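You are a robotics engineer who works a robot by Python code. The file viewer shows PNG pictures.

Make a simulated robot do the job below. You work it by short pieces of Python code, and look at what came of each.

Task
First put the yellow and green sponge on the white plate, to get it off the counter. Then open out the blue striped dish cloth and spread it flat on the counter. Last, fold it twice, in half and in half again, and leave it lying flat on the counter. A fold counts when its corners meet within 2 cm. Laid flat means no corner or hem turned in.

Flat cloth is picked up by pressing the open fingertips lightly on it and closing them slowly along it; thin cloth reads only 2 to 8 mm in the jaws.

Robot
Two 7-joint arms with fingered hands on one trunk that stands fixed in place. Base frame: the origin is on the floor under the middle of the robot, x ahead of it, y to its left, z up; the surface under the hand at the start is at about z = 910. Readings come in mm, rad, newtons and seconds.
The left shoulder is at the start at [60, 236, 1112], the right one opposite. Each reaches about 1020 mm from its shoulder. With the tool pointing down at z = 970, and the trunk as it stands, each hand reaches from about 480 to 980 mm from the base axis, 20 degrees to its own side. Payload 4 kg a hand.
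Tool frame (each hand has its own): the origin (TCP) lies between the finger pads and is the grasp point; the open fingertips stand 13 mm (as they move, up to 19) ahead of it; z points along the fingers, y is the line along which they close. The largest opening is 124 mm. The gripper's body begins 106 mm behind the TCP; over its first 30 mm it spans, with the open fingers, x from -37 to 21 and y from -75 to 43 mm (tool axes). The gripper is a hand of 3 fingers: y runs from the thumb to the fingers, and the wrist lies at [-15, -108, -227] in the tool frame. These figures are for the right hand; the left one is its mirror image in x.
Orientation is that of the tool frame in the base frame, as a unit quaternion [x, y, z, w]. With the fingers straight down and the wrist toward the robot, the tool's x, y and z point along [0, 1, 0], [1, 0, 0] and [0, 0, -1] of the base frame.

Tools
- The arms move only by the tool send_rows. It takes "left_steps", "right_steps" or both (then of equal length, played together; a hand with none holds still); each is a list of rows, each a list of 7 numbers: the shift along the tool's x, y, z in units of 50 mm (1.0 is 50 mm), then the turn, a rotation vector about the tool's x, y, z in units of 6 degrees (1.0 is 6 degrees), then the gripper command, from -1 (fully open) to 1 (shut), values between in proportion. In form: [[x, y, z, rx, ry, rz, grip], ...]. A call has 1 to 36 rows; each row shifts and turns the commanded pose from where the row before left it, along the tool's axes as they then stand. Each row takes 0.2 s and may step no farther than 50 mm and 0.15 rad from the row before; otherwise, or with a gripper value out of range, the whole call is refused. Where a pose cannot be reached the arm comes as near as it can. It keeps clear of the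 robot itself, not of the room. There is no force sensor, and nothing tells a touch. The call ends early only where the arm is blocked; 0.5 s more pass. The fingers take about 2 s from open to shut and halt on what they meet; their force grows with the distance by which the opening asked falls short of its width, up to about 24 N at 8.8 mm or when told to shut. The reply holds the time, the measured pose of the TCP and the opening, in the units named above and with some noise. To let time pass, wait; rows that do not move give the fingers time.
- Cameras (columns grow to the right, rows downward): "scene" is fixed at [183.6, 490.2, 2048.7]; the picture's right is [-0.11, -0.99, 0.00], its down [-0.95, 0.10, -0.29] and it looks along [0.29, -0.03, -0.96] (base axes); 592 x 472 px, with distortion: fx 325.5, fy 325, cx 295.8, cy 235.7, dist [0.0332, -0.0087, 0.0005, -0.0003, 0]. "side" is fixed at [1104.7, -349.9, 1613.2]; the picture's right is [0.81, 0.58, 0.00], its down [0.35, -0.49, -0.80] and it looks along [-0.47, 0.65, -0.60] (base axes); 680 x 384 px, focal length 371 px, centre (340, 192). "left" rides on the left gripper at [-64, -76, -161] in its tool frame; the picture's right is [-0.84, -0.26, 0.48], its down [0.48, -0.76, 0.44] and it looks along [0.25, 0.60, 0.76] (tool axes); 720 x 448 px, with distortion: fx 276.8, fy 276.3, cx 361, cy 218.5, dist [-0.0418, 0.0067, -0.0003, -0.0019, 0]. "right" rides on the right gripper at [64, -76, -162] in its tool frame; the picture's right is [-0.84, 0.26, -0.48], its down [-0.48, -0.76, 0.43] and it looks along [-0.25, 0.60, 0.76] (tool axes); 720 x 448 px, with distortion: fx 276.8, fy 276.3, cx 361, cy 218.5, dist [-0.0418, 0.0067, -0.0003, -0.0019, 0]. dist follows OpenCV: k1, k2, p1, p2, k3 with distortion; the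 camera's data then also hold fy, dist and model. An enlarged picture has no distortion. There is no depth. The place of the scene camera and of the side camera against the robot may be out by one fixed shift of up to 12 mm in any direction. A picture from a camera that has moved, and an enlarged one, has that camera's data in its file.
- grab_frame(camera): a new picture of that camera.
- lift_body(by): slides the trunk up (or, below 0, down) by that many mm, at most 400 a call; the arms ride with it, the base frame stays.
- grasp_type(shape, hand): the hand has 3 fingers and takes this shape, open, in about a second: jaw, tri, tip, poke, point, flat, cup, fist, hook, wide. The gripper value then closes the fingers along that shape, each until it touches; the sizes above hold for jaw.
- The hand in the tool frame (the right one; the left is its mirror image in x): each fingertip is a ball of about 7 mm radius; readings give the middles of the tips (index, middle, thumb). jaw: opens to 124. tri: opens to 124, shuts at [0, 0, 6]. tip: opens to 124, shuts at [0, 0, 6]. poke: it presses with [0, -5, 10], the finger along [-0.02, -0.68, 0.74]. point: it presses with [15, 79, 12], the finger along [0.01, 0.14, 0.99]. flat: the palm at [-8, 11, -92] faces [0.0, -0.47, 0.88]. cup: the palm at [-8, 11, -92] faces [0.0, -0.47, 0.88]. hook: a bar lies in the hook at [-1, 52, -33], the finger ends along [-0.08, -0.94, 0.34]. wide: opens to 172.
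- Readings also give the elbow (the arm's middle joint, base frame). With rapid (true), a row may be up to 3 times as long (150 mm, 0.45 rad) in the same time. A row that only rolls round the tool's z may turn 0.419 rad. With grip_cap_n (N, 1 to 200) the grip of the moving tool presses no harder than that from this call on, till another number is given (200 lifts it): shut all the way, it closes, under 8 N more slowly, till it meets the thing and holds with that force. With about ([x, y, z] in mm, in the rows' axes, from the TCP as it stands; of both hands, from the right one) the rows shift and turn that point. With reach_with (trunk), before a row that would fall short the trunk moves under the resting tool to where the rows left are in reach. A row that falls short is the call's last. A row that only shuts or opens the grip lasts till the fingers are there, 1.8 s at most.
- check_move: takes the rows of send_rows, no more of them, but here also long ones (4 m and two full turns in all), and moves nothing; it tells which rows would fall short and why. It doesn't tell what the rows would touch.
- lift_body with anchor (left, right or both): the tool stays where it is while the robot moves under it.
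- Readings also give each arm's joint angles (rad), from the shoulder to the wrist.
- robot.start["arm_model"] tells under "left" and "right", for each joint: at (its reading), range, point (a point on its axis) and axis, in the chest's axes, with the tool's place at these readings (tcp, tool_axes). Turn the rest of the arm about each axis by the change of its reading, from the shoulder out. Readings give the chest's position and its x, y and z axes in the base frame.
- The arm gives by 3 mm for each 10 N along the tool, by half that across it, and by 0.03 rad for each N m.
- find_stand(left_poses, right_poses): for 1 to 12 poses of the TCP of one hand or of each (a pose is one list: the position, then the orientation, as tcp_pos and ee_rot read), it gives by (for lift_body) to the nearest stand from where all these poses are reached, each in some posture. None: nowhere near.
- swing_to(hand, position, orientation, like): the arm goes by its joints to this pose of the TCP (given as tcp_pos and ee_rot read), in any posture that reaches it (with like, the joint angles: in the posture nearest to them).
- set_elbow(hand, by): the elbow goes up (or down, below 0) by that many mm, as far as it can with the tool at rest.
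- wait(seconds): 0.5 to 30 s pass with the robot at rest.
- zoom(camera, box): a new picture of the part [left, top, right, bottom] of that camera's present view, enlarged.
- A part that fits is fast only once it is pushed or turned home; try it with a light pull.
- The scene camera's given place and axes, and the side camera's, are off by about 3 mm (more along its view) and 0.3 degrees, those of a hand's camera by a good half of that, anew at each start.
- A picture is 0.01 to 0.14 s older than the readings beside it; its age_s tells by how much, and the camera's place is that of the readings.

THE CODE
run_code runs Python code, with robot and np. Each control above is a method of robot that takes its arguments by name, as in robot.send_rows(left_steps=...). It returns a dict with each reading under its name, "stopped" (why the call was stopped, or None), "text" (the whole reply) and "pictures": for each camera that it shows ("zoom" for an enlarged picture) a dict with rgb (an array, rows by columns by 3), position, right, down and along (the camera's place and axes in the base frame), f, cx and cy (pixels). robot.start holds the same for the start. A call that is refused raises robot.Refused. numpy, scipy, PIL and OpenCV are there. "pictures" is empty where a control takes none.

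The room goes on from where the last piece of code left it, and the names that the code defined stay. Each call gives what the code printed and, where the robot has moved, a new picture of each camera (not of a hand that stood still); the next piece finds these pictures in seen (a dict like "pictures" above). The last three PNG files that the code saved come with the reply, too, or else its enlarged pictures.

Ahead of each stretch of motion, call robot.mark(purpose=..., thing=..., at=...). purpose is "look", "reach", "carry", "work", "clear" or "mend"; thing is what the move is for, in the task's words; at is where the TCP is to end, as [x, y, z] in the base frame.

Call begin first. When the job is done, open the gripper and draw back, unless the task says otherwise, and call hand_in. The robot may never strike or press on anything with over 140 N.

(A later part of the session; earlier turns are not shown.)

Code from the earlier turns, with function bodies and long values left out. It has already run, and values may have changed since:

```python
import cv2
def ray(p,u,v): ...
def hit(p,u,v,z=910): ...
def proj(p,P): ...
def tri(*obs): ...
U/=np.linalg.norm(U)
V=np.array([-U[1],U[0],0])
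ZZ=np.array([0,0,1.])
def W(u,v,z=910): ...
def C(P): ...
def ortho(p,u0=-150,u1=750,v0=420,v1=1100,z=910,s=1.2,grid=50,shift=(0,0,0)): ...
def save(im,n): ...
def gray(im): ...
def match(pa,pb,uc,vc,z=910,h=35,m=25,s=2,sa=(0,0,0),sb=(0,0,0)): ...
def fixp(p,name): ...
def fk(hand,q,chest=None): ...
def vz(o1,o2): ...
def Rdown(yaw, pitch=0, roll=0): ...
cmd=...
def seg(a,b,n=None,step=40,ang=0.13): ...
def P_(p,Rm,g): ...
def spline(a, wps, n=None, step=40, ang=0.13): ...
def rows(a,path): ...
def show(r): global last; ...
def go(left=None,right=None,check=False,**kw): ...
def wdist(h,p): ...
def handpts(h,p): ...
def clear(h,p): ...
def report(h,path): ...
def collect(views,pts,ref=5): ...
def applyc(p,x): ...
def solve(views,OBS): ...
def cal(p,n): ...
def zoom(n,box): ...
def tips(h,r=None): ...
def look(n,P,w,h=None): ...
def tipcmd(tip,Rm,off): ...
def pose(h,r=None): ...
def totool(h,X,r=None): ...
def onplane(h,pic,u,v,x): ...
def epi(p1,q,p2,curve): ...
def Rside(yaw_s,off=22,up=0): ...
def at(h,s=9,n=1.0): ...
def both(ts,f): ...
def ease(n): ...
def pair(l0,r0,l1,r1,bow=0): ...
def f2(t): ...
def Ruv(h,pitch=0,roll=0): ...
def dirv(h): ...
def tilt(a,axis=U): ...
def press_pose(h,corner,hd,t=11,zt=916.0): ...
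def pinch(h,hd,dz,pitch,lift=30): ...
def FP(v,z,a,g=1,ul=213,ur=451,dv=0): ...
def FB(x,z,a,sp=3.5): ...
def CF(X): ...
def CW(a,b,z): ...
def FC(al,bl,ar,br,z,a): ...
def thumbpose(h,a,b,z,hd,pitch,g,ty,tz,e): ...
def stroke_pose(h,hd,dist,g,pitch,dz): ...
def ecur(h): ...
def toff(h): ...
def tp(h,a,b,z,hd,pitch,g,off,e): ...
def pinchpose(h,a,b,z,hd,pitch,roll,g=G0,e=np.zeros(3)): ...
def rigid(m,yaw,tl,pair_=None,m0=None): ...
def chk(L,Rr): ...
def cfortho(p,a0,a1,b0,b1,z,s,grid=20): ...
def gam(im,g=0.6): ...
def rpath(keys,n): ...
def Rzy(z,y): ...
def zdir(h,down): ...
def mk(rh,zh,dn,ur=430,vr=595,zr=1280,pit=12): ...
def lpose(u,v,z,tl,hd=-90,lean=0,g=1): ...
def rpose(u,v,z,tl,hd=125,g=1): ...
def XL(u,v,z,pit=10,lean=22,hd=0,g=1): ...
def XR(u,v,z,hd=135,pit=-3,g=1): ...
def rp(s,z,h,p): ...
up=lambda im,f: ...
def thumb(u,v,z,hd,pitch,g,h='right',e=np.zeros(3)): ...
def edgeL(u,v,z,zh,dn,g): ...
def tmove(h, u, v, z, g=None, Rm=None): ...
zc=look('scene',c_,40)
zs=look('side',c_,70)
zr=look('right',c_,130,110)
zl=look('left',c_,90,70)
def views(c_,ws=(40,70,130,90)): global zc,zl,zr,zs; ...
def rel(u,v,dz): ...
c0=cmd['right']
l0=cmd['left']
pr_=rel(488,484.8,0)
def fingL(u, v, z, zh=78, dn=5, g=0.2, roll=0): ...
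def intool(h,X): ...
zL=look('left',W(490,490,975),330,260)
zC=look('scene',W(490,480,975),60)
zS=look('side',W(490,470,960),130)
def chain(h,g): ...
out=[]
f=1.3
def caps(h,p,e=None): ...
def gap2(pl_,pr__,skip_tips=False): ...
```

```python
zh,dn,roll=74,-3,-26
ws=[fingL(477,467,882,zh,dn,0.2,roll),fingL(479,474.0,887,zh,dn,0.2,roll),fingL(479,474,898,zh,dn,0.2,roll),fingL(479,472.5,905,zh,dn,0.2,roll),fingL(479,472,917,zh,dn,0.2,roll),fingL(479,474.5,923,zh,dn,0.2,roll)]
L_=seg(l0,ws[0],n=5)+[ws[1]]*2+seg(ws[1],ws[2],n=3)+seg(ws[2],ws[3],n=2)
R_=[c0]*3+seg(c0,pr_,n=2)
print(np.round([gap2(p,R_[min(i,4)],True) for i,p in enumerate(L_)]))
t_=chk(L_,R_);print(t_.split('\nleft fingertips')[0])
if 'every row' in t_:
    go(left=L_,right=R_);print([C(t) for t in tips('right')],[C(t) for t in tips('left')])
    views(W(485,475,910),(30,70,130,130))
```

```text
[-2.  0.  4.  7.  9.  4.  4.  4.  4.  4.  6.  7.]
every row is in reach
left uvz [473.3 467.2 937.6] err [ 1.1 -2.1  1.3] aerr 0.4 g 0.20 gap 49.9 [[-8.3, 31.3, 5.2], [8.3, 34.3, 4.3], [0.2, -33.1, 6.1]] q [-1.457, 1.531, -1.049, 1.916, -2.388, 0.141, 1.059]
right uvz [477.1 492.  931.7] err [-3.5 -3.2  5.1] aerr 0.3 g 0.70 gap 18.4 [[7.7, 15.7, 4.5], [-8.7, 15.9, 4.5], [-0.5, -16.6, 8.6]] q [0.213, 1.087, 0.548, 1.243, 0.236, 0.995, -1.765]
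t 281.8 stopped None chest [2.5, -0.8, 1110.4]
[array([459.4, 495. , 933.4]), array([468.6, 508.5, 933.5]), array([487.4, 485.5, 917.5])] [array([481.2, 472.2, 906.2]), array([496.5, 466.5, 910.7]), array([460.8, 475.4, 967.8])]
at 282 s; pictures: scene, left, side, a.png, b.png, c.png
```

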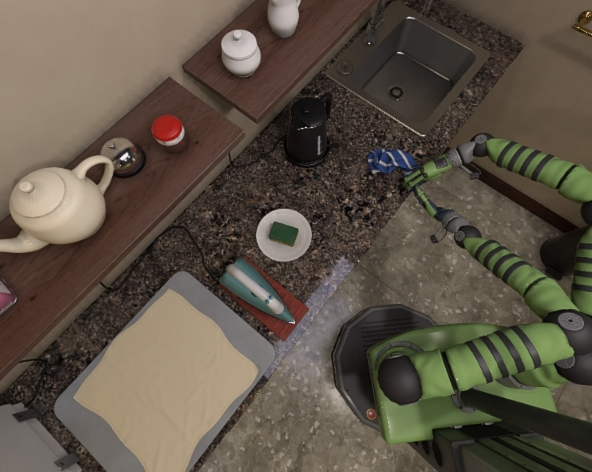

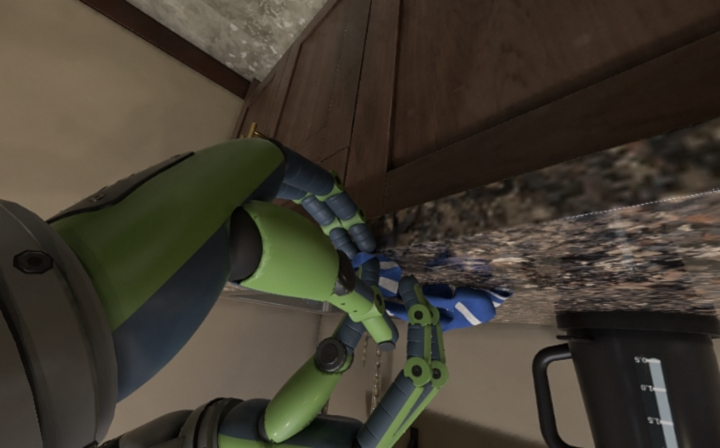

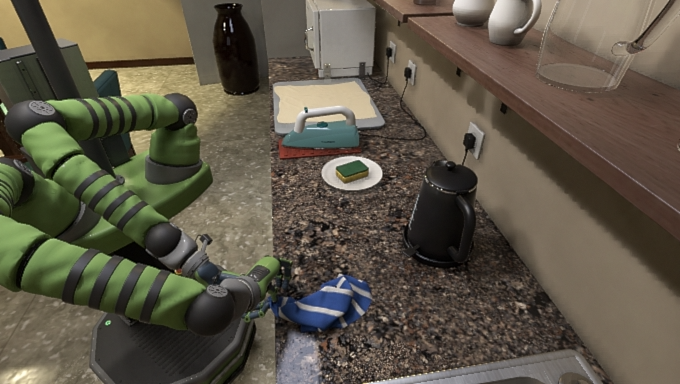

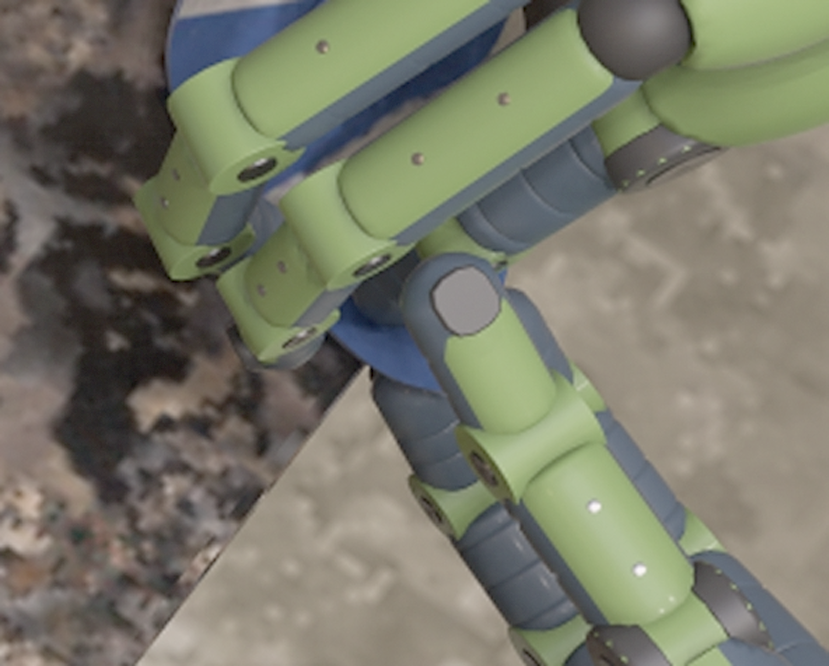

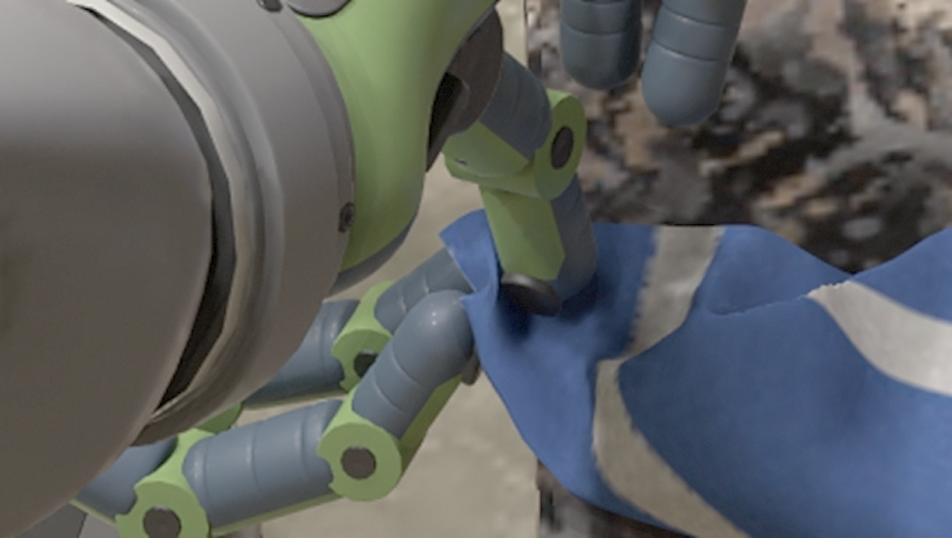

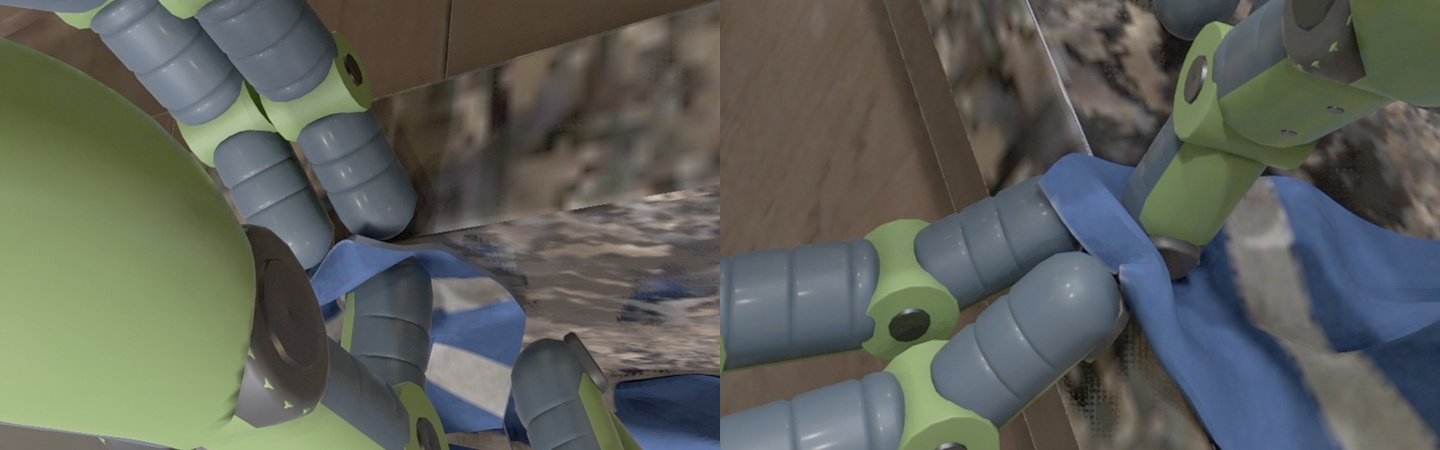

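```python
l0=cmd['left'];f0=C(tips('left')[0])
def lrel(u,v,z,g=None): return P_(l0[0]+U*(u-f0[0])+V*(v-f0[1])+ZZ*(z-f0[2]),l0[1],l0[2] if g is None else g)
L_=spline(l0,[lrel(480,473,913),lrel(479,474.6,919),lrel(478,476.5,924)],n=6)+[lrel(478,476.5,924)]*2
print(np.round([gap2(p,cmd['right'],True) for p in L_]),np.round([gap2(p,cmd['right']) for p in L_],1))
t_=chk(L_,[cmd['right']]);print(t_.split('\nleft fingertips')[0])
if 'every row' in t_:
    go(left=L_);print([C(t) for t in tips('right')],[C(t) for t in tips('left')])
    views(W(485,478,918),(30,70,130,130))
```

```text
[10.  9.  8.  5.  3.  2.  2.  2.] [ 3.5  1.7  0.1 -0.9 -1.1 -1.8 -1.8 -1.8]
every row is in reach
left uvz [469.2 470.7 955.4] err [ 0.2 -2.9  1.2] aerr 0.4 g 0.20 gap 48.7 [[-6.9, 26.0, 3.6], [8.6, 33.8, 5.0], [0.2, -33.1, 6.1]] q [-1.461, 1.482, -1.059, 1.939, -2.403, 0.14, 1.031]
right uvz [476.9 492.8 931.1] err [-3.6 -2.4  4.5] aerr 0.4 g 0.70 gap 17.7 [[7.7, 15.7, 4.5], [-8.7, 15.9, 4.5], [-0.9, -16.1, 8.5]] q [0.211, 1.091, 0.548, 1.237, 0.236, 0.997, -1.765]
t 284.1 stopped None chest [2.6, -0.7, 1110.4]
[array([459.2, 495.8, 932.8]), array([468.5, 509.4, 933. ]), array([487.1, 486.9, 917.2])] [array([475.5, 474.1, 929.2]), array([492.5, 470.6, 929. ]), array([456.8, 479. , 985.6])]
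at 284 s; pictures: scene, left, side, a.png, b.png, c.png
```

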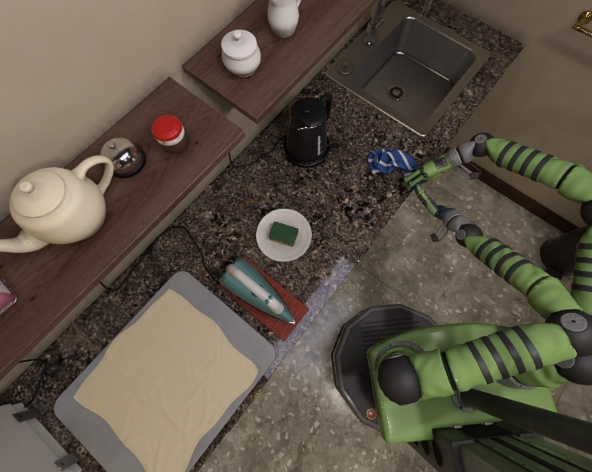

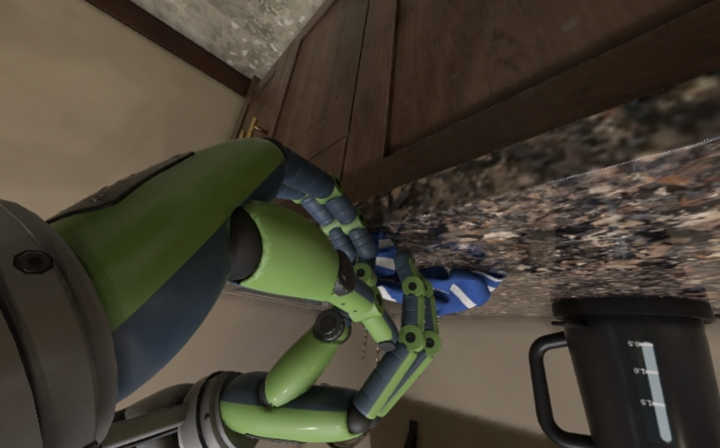

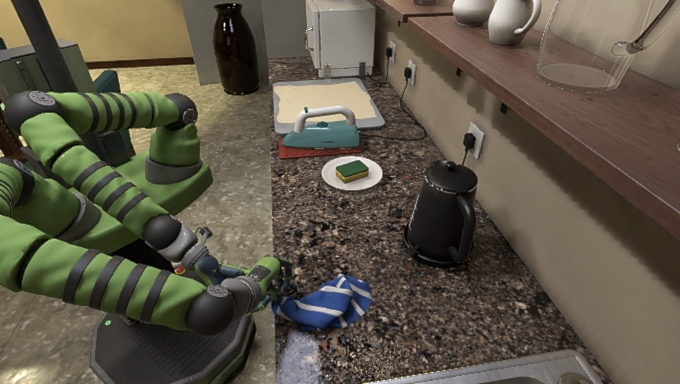

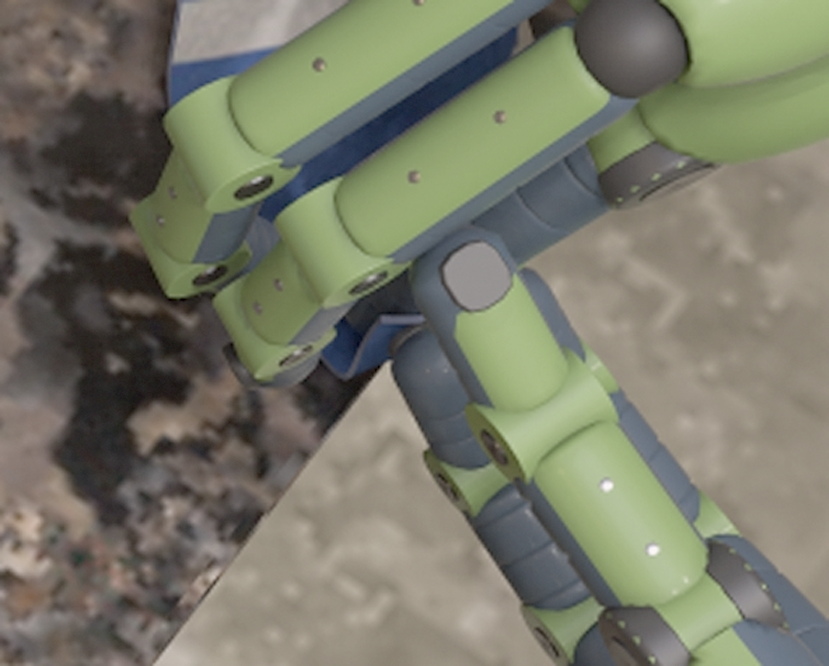

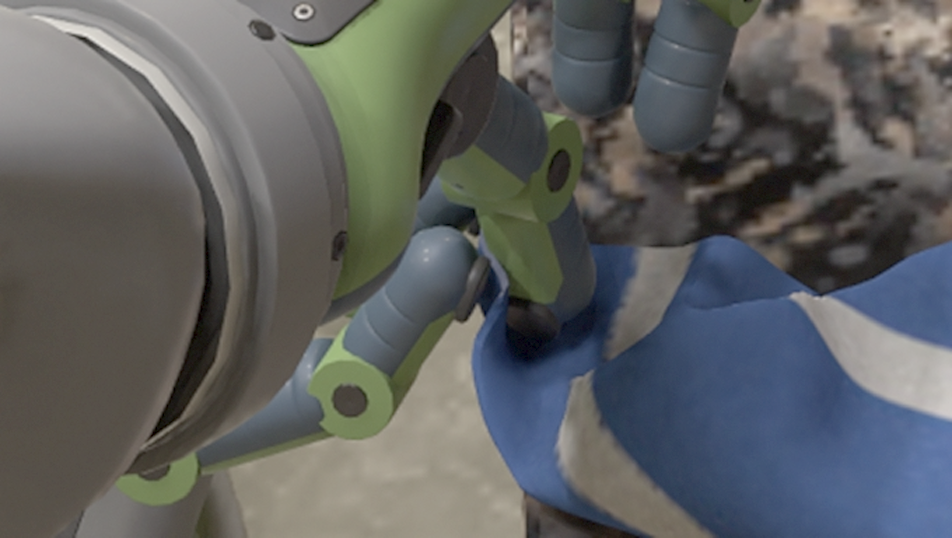

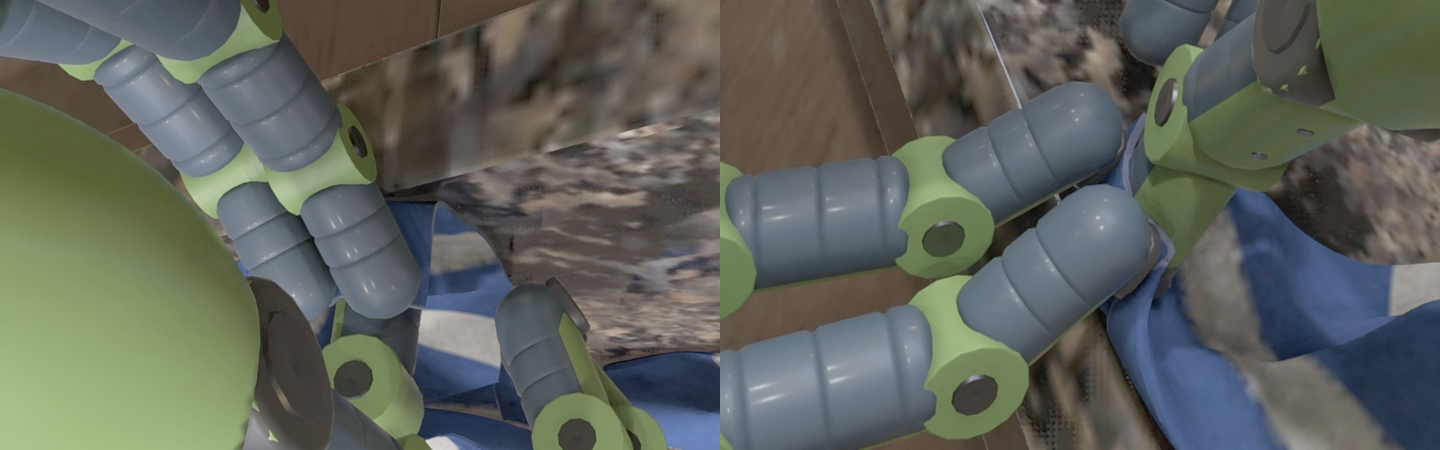

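```python
l0=cmd['left'];c0=cmd['right'];t0=C(tips('right')[2])
w1=fingL(477,468,912,74,-3,0.2,-26);w2=fingL(475,467,892,72,0,0.25,-22);w3=fingL(477,468,884,70,2,0.35,-5)
L_=spline(l0,[w1,w2],n=5)+[w2]*1+seg(w2,w3,n=5)
R_=[c0]*2+spline(c0,[rel(488,491,16),rel(497,516,26)],n=6)
R_+=[R_[-1]]*(len(L_)-len(R_))
print(np.round([gap2(p,q) for p,q in zip(L_,R_)]))
t_=chk(L_,R_);print(t_.split('\nleft fingertips')[0])
if 'every row' in t_:
    go(left=L_,right=R_);print([C(t) for t in tips('right')],[C(t) for t in tips('left')])
    views(W(485,475,910),(30,70,130,130))
```

```text
[ 4.  8.  7.  8. 14. 21. 30. 35. 34. 33. 32.]
every row is in reach
left uvz [480.3 462.9 912.1] err [-0.8 -2.4  1.1] aerr 0.3 g 0.35 gap 40.2 [[-8.4, 26.6, 5.2], [9.0, 26.8, 5.4], [-0.7, -28.5, 8.6]] q [-1.461, 1.621, -1.119, 1.796, -2.48, -0.192, 0.895]
right uvz [487.7 523.1 955.7] err [-2.8 -1.2  3.1] aerr 0.1 g 0.70 gap 18.9 [[7.7, 15.7, 4.5], [-8.7, 15.9, 4.5], [0.0, -17.4, 7.9]] q [0.145, 1.131, 0.539, 1.072, 0.225, 1.087, -1.702]
t 286.9 stopped None chest [2.7, -0.7, 1110.4]
[array([470. , 526.1, 957.4]), array([479.2, 539.7, 957.5]), array([498.5, 515.6, 941.9])] [array([476. , 469.1, 884.7]), array([492.4, 463.4, 886. ]), array([480.5, 472.9, 940.2])]
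at 287 s; pictures: scene, right, left, side, a.png, b.png, c.png
```

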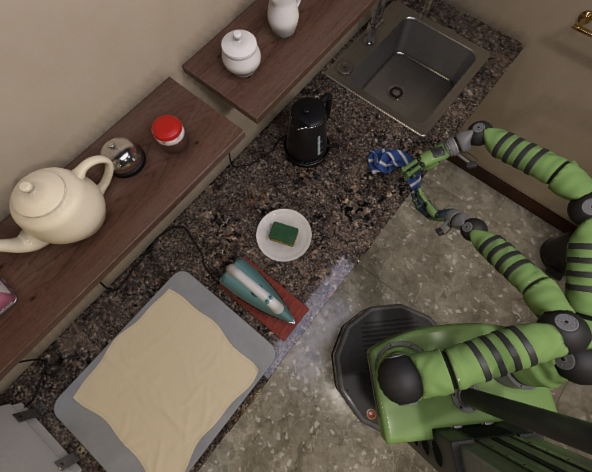

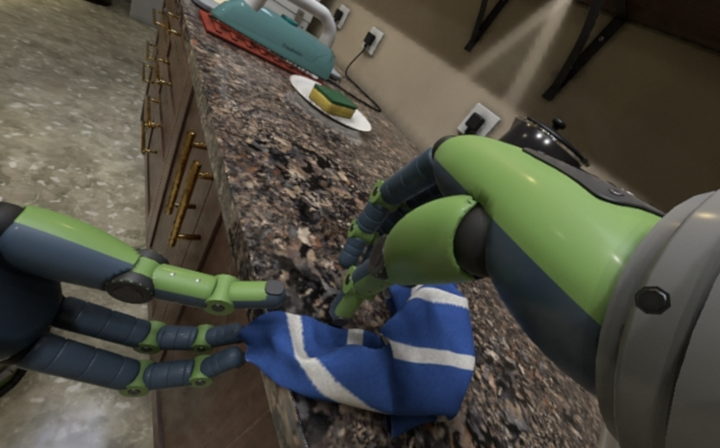

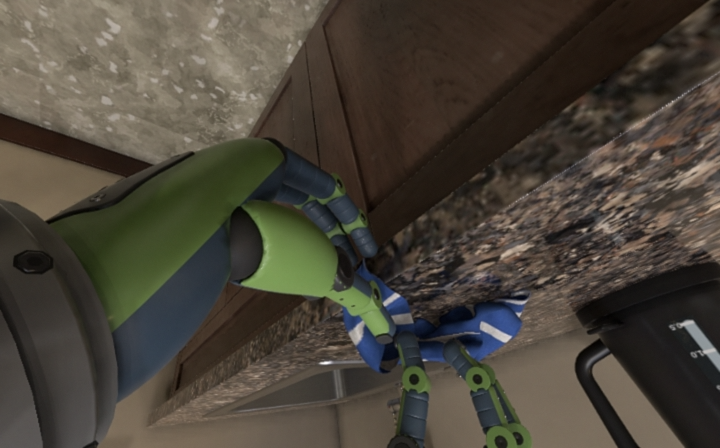

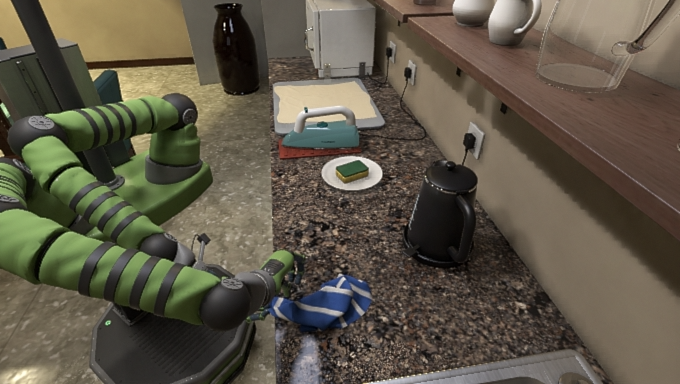

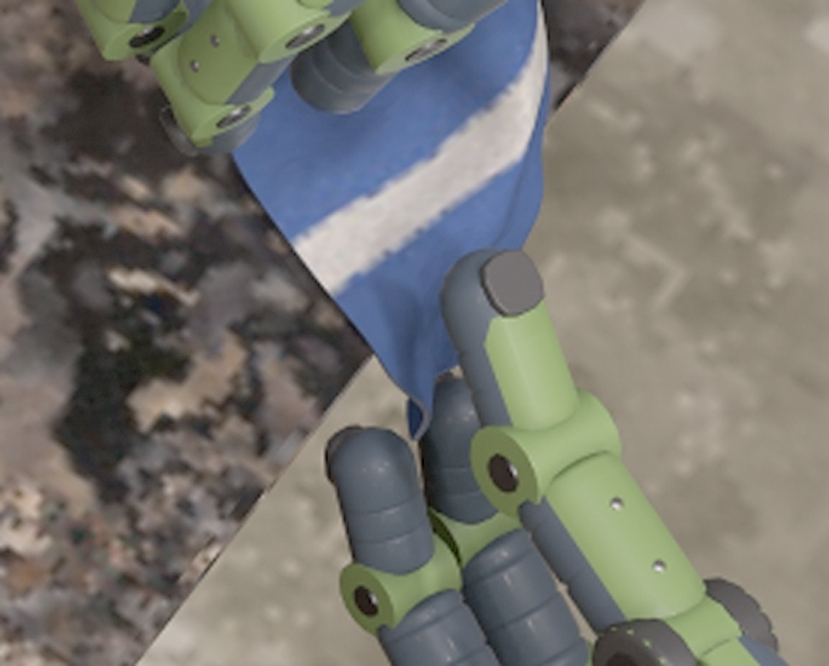

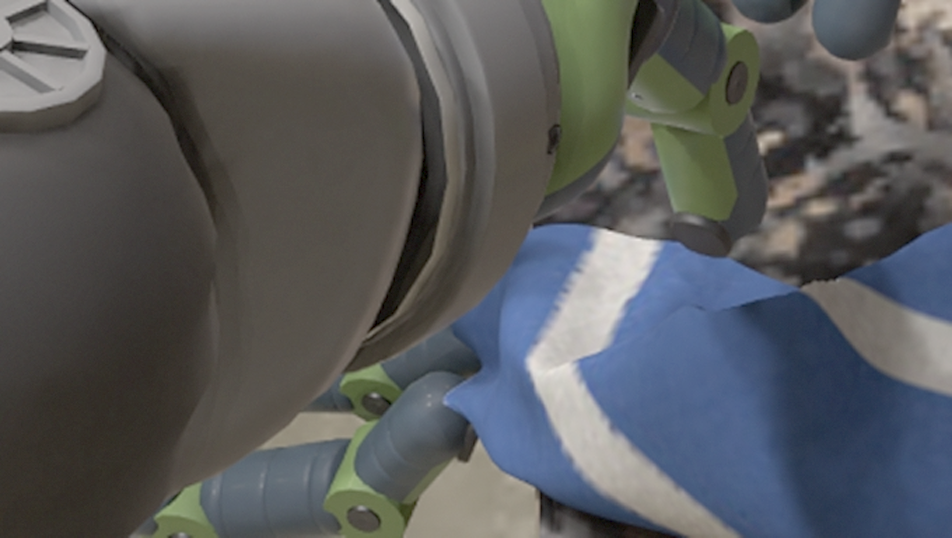

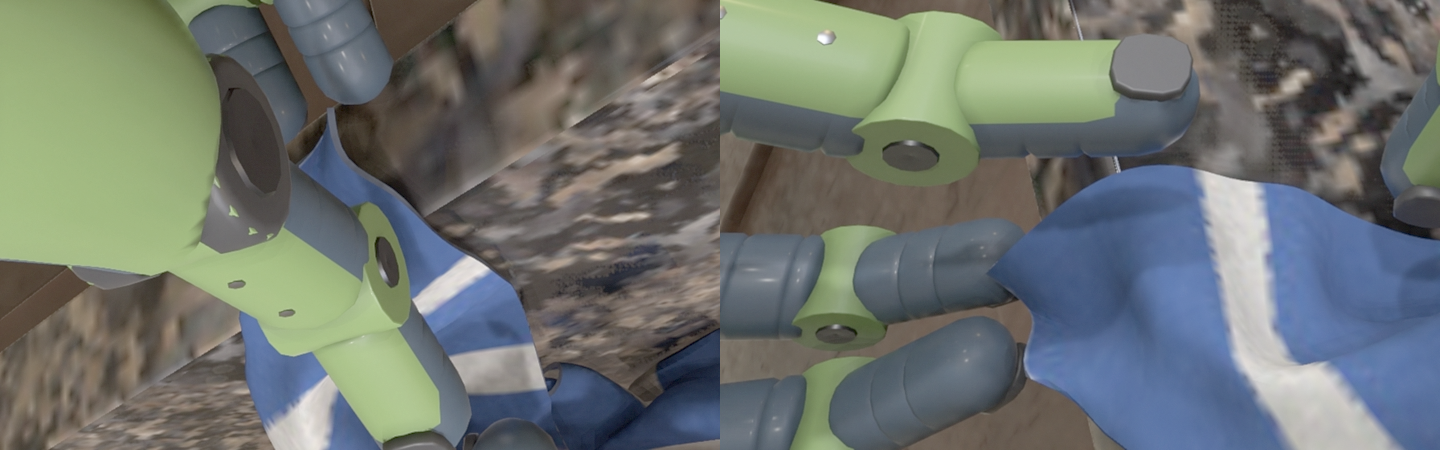

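```python
f=1.4
for n,o in dict(tip=((zc,417/f,440/f),(zr,268,272),(zl,331,108)),stripeF=((zr,476,170),(zl,470,255),(zc,333/f,297/f)),hemkink=((zr,305,373),(zs,443/f,399/f)),Eedge=((zr,398,173),(zl,424,218))).items():
    X,e=tri(*o);print(n,C(X),e)
for q in[(337,140),(355,168),(390,190)]:
    X,e,w_=epi(zl,q,zr,[(268,272),(300,238),(335,205),(370,182),(400,172)]);print(q,C(X),e)
```

```text
tip [480.7 467.  891.4] [0.8, 0.8, 1.2]
stripeF [480.2 492.8 914.2] [1.0, 1.3, 0.9]
hemkink [499.9 466.8 898.3] [0.7, 0.7]
Eedge [477.7 481.8 910.6] [0.3, 0.3]
(337, 140) [480.8 468.6 897.3] [0.0, 0.0]
(355, 168) [480.1 470.8 902.5] [0.0, 0.0]
(390, 190) [478.1 475.8 906.5] [0.0, 0.0]
at 287 s; pictures: none, as the robot has not moved
```

```python
l0=cmd['left'];c0=cmd['right']
w1=fingL(484,473.8,884,78,2,0.35,0)
w2=fingL(484,473.8,899,76,2,0.6,0)
w3=fingL(484,473.5,908,64,2,0.8,0)
w4=fingL(484,473.0,912,60,2,1.0,0)
L_=seg(l0,w1,n=3)+[w1]+seg(w1,w2,n=4)+seg(w2,w3,n=3)+seg(w3,w4,n=3)+[w4]*3
rw=P_(W(545,500,1020),Ruv(130,25),0.5)
R_=spline(c0,[P_(c0[0]+ZZ*30+U*15,c0[1],0.65),rw],n=8);R_+=[R_[-1]]*(len(L_)-len(R_))
print(np.round([gap2(p,q) for p,q in zip(L_,R_)]))
t_=chk(L_,R_);print(t_.split('\nleft fingertips')[0])
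if 'every row' in t_:
    robot.mark(purpose='mend',thing='blue striped dish cloth (grip its corner flat at the counter edge)',at=[float(x) for x in w4[0]])
    go(left=L_,right=R_);print([C(t) for t in tips('left')])
    views(W(488,470,914),(30,70,130,130))
```

```text
[35. 39. 44. 51. 60. 67. 73. 77. 78. 79. 80. 83. 85. 87. 87. 87. 87.]
left hand would fall short: row 3 (row 3: the arm would meet the other arm; short by 3.0 mm and 0.035 rad; another posture of the arm reaches the last pose; with reach_with the robot looks for a place from which the rows are in reach)
at 287 s; pictures: scene, side
```

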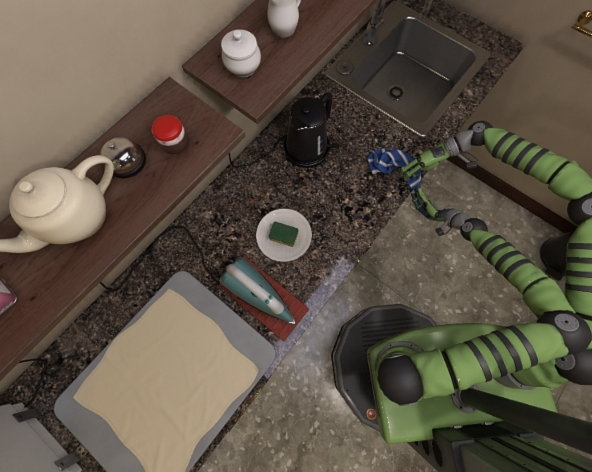

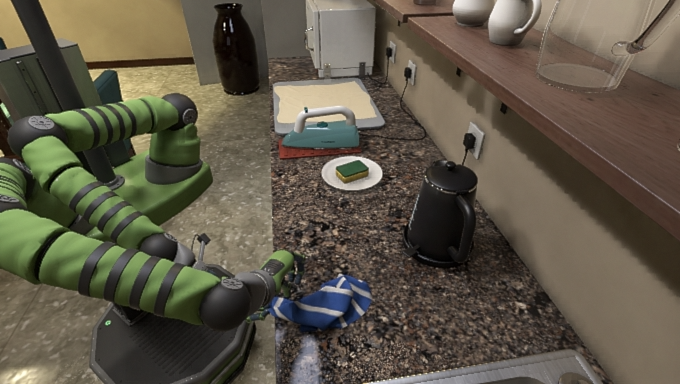

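```python
w1=fingL(484,473.8,884,75,4,0.35,0)
w2=fingL(484,473.8,899,74,4,0.6,0)
w3=fingL(484,473.5,908,64,3,0.8,0)
w4=fingL(484,473.0,912,60,2,1.0,0)
L_=[l0]*1+seg(l0,w1,n=4)+[w1]+seg(w1,w2,n=4)+seg(w2,w3,n=3)+seg(w3,w4,n=3)+[w4]*3
rw=P_(W(565,520,1020),Ruv(132,25),0.5)
R_=spline(c0,[P_(c0[0]+ZZ*30+U*18,c0[1],0.65),rw],n=8);R_+=[R_[-1]]*(len(L_)-len(R_))
t_=chk(L_,R_);print(t_.split('\nleft fingertips')[0])
if 'every row' in t_:
    robot.mark(purpose='mend',thing='blue striped dish cloth (grip its corner flat at the counter edge)',at=[float(x) for x in w4[0]])
    go(left=L_,right=R_);print([C(t) for t in tips('left')])
    views(W(488,470,914),(30,70,130,130))
```

```text
every row is in reach
left uvz [488.9 465.8 919.6] err [-0.7 -1.5  1.3] aerr 0.1 g 1.00 gap 1.3 [[-7.3, 8.2, 4.6], [9.3, 8.8, 4.9], [-0.2, -6.7, 7.6]] q [-1.407, 1.494, -1.037, 1.862, -2.487, -0.03, 0.62]
right uvz [ 562.6  516.5 1022.9] err [-2.4 -3.5  2.9] aerr 0.2 g 0.50 gap 30.1 [[7.5, 22.4, 4.5], [-9.1, 22.6, 4.7], [-1.0, -22.6, 8.0]] q [0.211, 1.038, 0.553, 1.031, 0.295, 1.047, -1.595]
t 291.4 stopped None chest [2.8, -0.8, 1110.5]
[array([484.8, 473.2, 911.2]), array([499.3, 465.2, 910.6]), array([492.7, 472.7, 926. ])]
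at 291 s; pictures: scene, right, left, side, a.png, b.png, c.png
```

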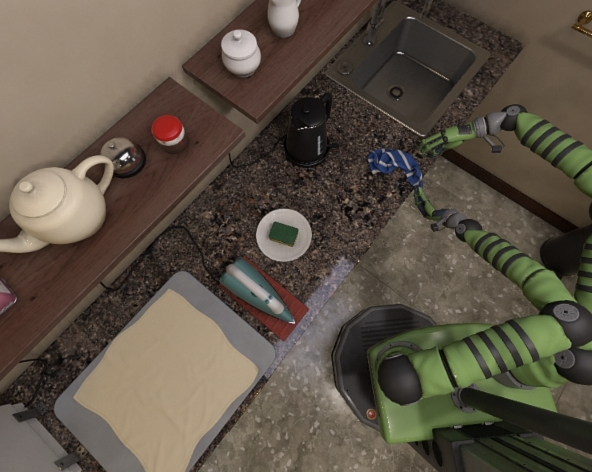

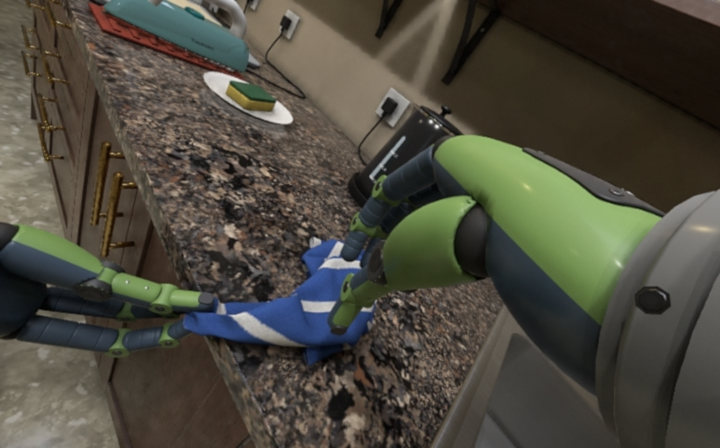

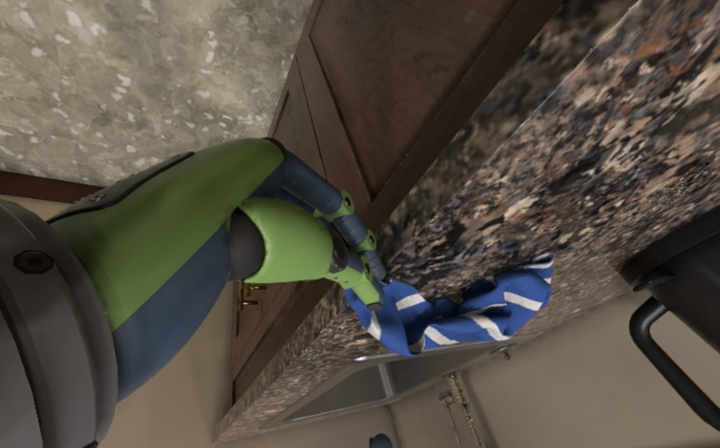

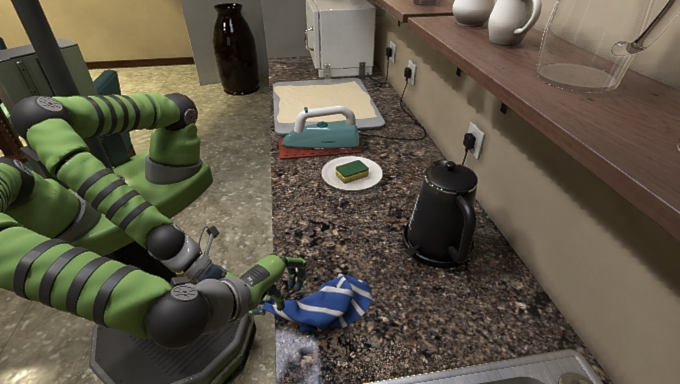

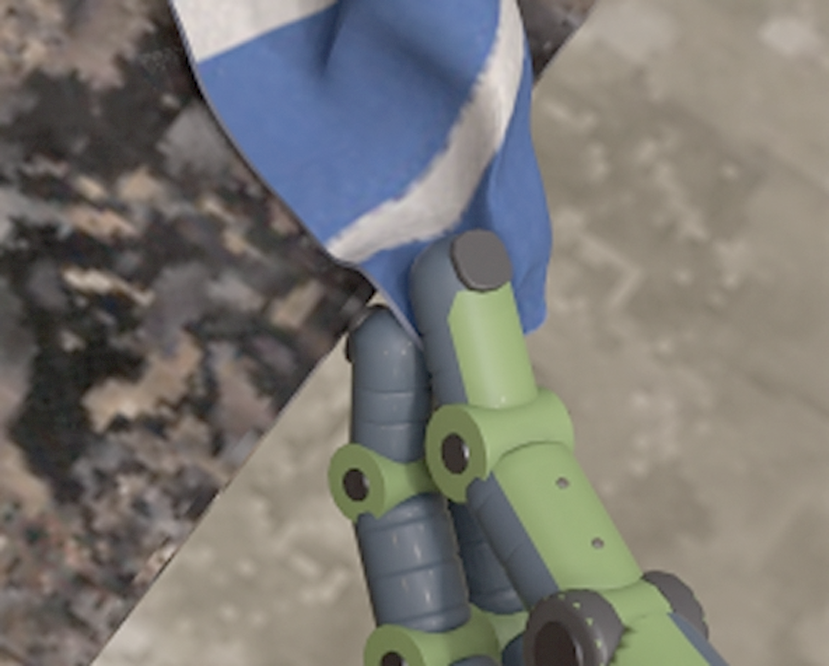

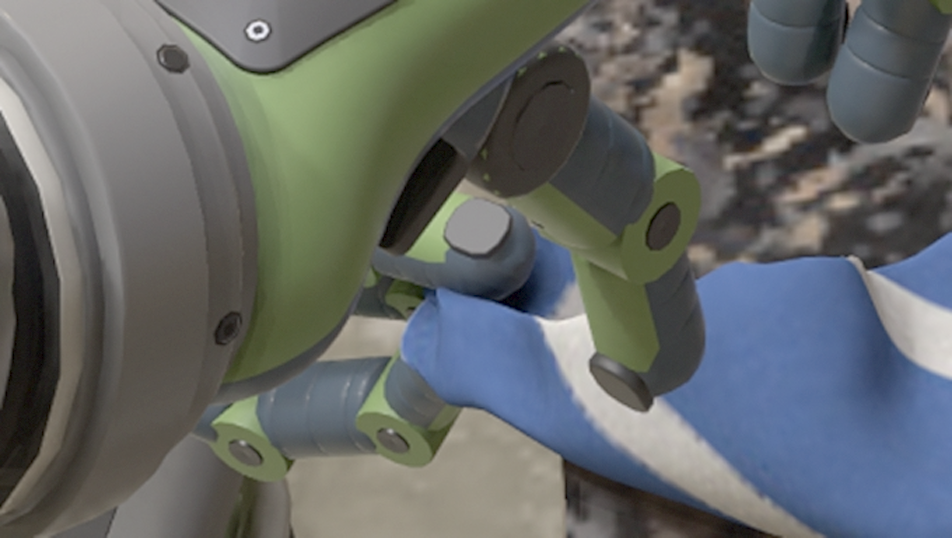

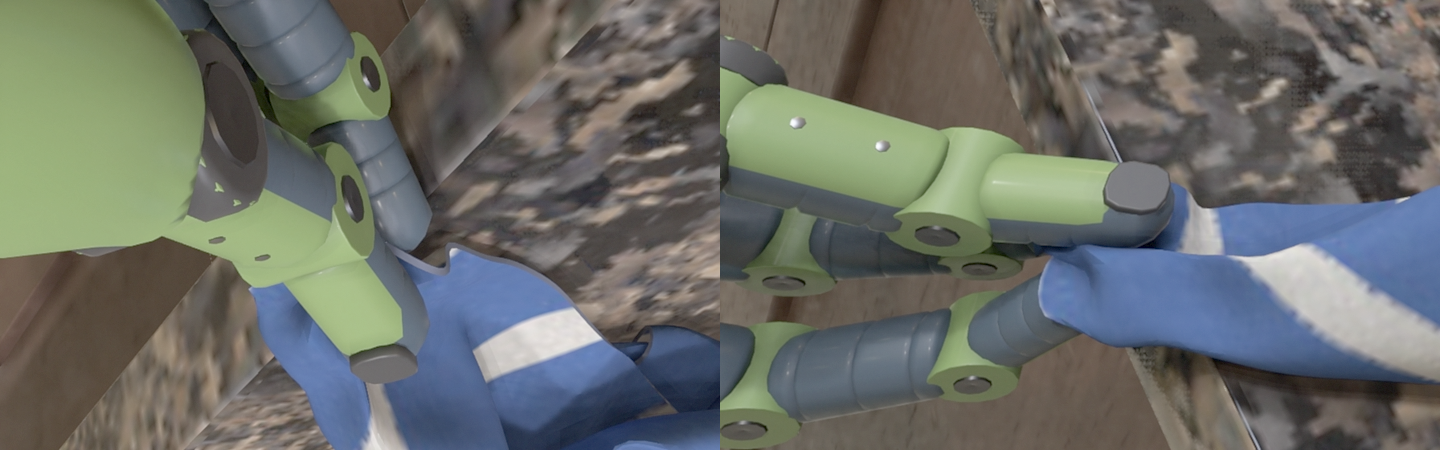

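```python
l0=cmd['left'];r0=cmd['right']
lh=P_(W(335,580,1302),Ruv(-68,-14),1.0)
lw1=P_(W(490,495,990),Rzy(zdir(62,25),-ZZ+0.01*dirv(242)),1.0)
lw2=P_(W(455,545,1110),Ruv(-108,-38),1.0)
lw3=P_(W(390,572,1235),Ruv(-85,-22),1.0)
L_=spline(l0,[lw1,lw2,lw3,lh],n=24)
rs=P_(W(505,455,1050),Rzy(zdir(108,42),dirv(45)),0.5)
R_=spline(r0,[P_(W(610,500,1040),Ruv(125,30),0.5)],n=8)+[P_(W(610,500,1040),Ruv(125,30),0.5)]*4
R_+=spline(R_[-1],[rs],n=14)
report('left',L_);report('right',R_)
print(max(np.linalg.norm(r[3:6])*6 for r in rows(l0,L_)),max(np.linalg.norm(r[3:6])*6 for r in rows(r0,R_)))
print(np.round([gap2(L_[min(i,23)],q) for i,q in enumerate(R_)]))
rg=P_(W(345,545,1025),Rzy(zdir(95,20),dirv(5)),0.5)
print(chk(L_,R_+seg(rs,rg,n=4)).split('\nleft fingertips')[0])
```

```text
left 24 rows; wrist max 760 {'kettle': 267, 'handle': 314, 'switch': 279, 'shelf': 159}
right 26 rows; wrist max 713 {'kettle': 327, 'handle': 335, 'switch': 285, 'shelf': 404}
4.9215307537812 7.396162379499454
[101.  99.  97.  93.  90.  88.  88.  90.  89.  89.  95. 106. 113. 122. 136. 152. 170. 188. 205. 221. 236. 250. 263. 274. 274. 273.]
every row is in reach
at 291 s; pictures: scene, side
```

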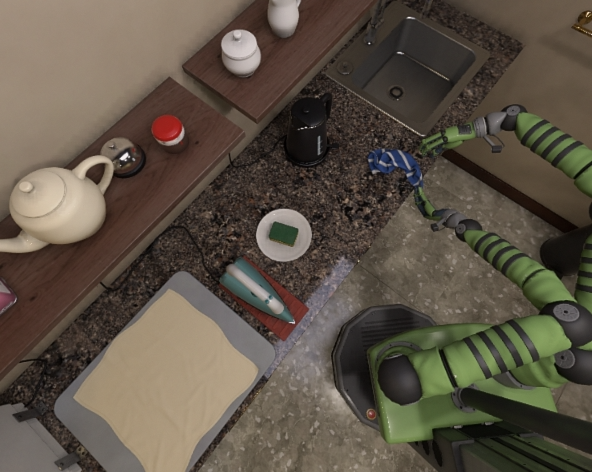

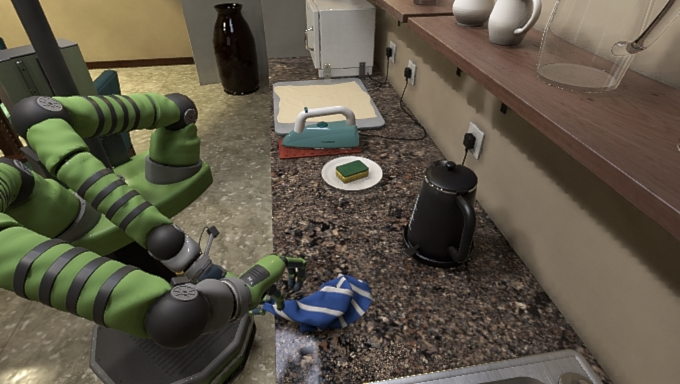

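```python
R_=[r0]*11+spline(r0,[rs],n=15)
g_=np.round([gap2(L_[min(i,23)],q) for i,q in enumerate(R_)]);print(g_)
t_=chk(L_,R_);print(t_.split('\nleft fingertips')[0])
if 'every row' in t_ and g_.min()>25:
    robot.mark(purpose='mend',thing='blue striped dish cloth (lift it by the corner to hang)',at=[float(x) for x in lh[0]])
    go(left=L_,right=R_)
    c=W(335,580,1030)
    zs=look('side',c+[0,0,60],330);zl=look('left',c,260,200);zr=look('right',c,330,260)
    save(gam(zs['rgb'],.7),'a.png');save(gam(zl['rgb'],.7),'b.png');save(gam(zr['rgb'],.7),'c.png')
```

```text
[ 97.  90.  83.  74.  64.  53.  45.  41.  37.  40.  48.  57.  71.  87. 106. 128. 149. 170. 189. 208. 226. 243. 258. 271. 273. 273.]
every row is in reach
left uvz [ 335.4  578.  1302.9] err [ 0.4 -2.   0.9] aerr 0.1 g 1.00 gap 0.2 [[-7.3, 8.2, 4.6], [8.5, 7.2, 5.1], [-0.4, -5.7, 7.3]] q [-0.503, 0.768, -0.695, 0.614, -2.62, -2.004, 1.312]
right uvz [ 502.7  452.9 1054.2] err [-2.3 -2.1  4.2] aerr 0.4 g 0.50 gap 30.2 [[7.5, 22.4, 4.5], [-9.1, 22.6, 4.7], [-1.0, -22.6, 8.0]] q [0.824, 1.222, 1.436, 2.135, 0.66, -0.932, -1.075]
t 297.8 stopped None chest [2.6, -1.0, 1111.6]
at 299 s; pictures: scene, right, left, side, a.png, b.png, c.png
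```

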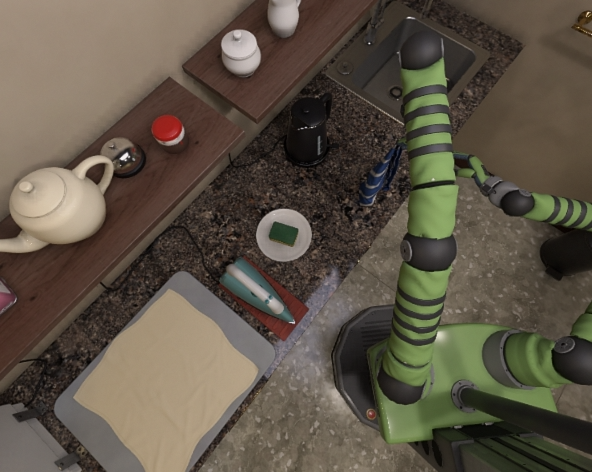

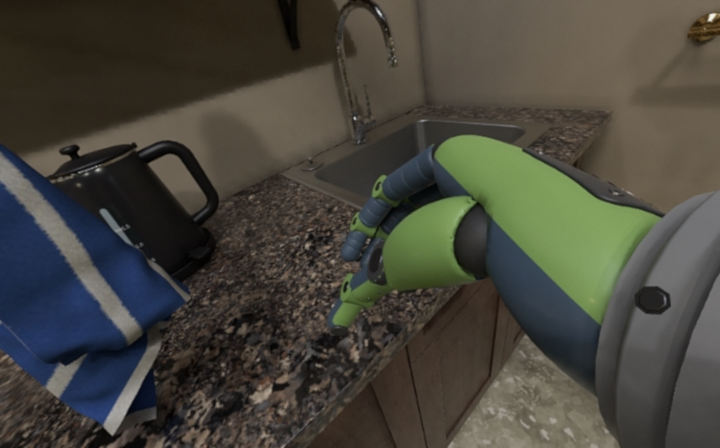

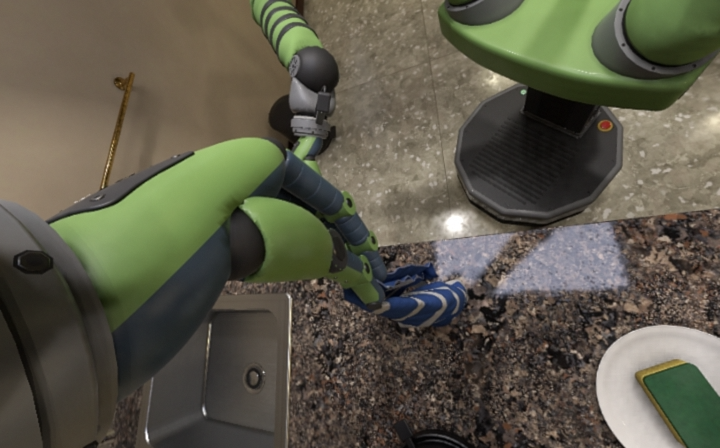

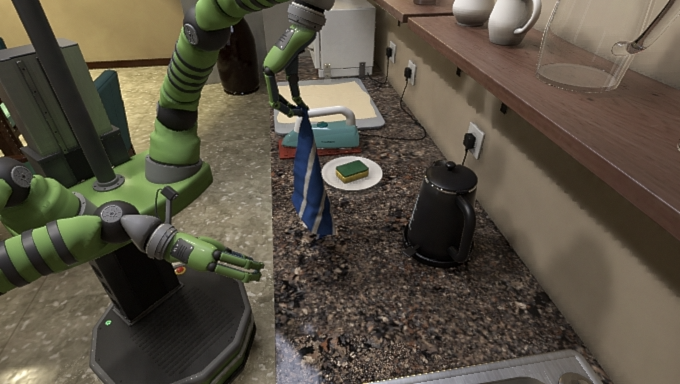

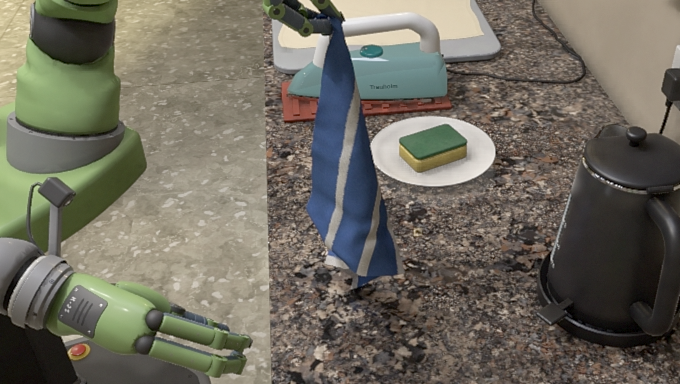

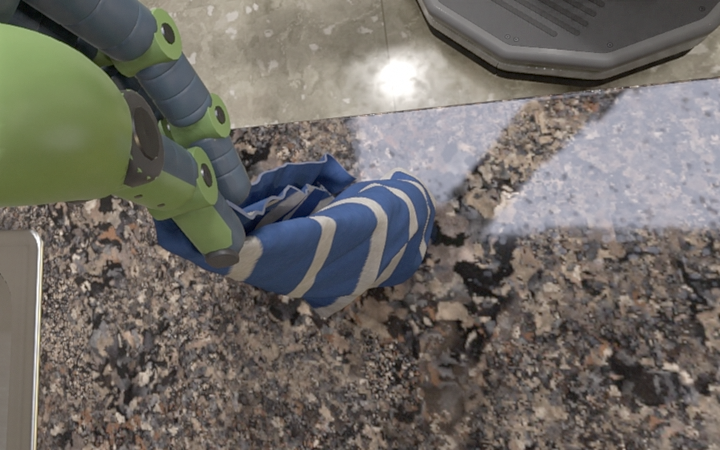

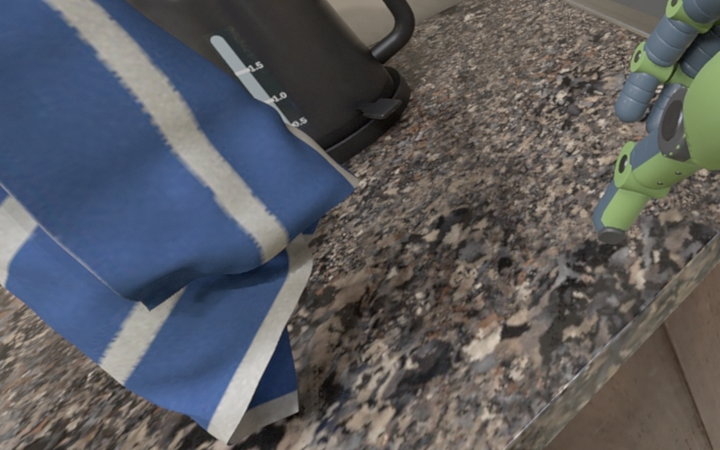

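```python
for q in[(330,155),(355,180),(285,165)]:
    X,e=tri((zr,150,309),(zl,*q));print(q,C(X),e)
X,e=tri((zr,150,309),(zs,307,208));print('side',C(X),e)
X,e=tri((zr,357,183),(zs,401,273));print('centre',C(X),e)
X,e=tri((zr,272,255),(zs,327,258));print('stripe1',C(X),e)
zg=look('left',pose('left')[0],90,70);zg2=look('side',pose('left')[0],60)
zl2=look('left',W(335,545,1020),110,80);zc2=look('scene',W(335,560,1020),70)
save(gam(np.hstack([zg['rgb'],cv2.resize(zg2['rgb'],(797,450))]),.6),'a.png');save(gam(up(zl2['rgb'],1.3),.6),'b.png');save(gam(zc2['rgb'],.6),'c.png')
```

```text
(330, 155) [ 339.3  534.9 1062.4] [3.3, 3.3]
(355, 180) [ 327.7  552.7 1050.3] [1.3, 1.3]
(285, 165) [ 356.4  532.9 1071.1] [17.8, 17.8]
side [ 329.8  540.4 1062.5] [5.7, 5.7]
centre [ 388.3  639.5 1001.3] [5.4, 5.4]
stripe1 [ 364.9  560.3 1030.3] [6.4, 6.4]
at 300 s; pictures: a.png, b.png, c.png
```

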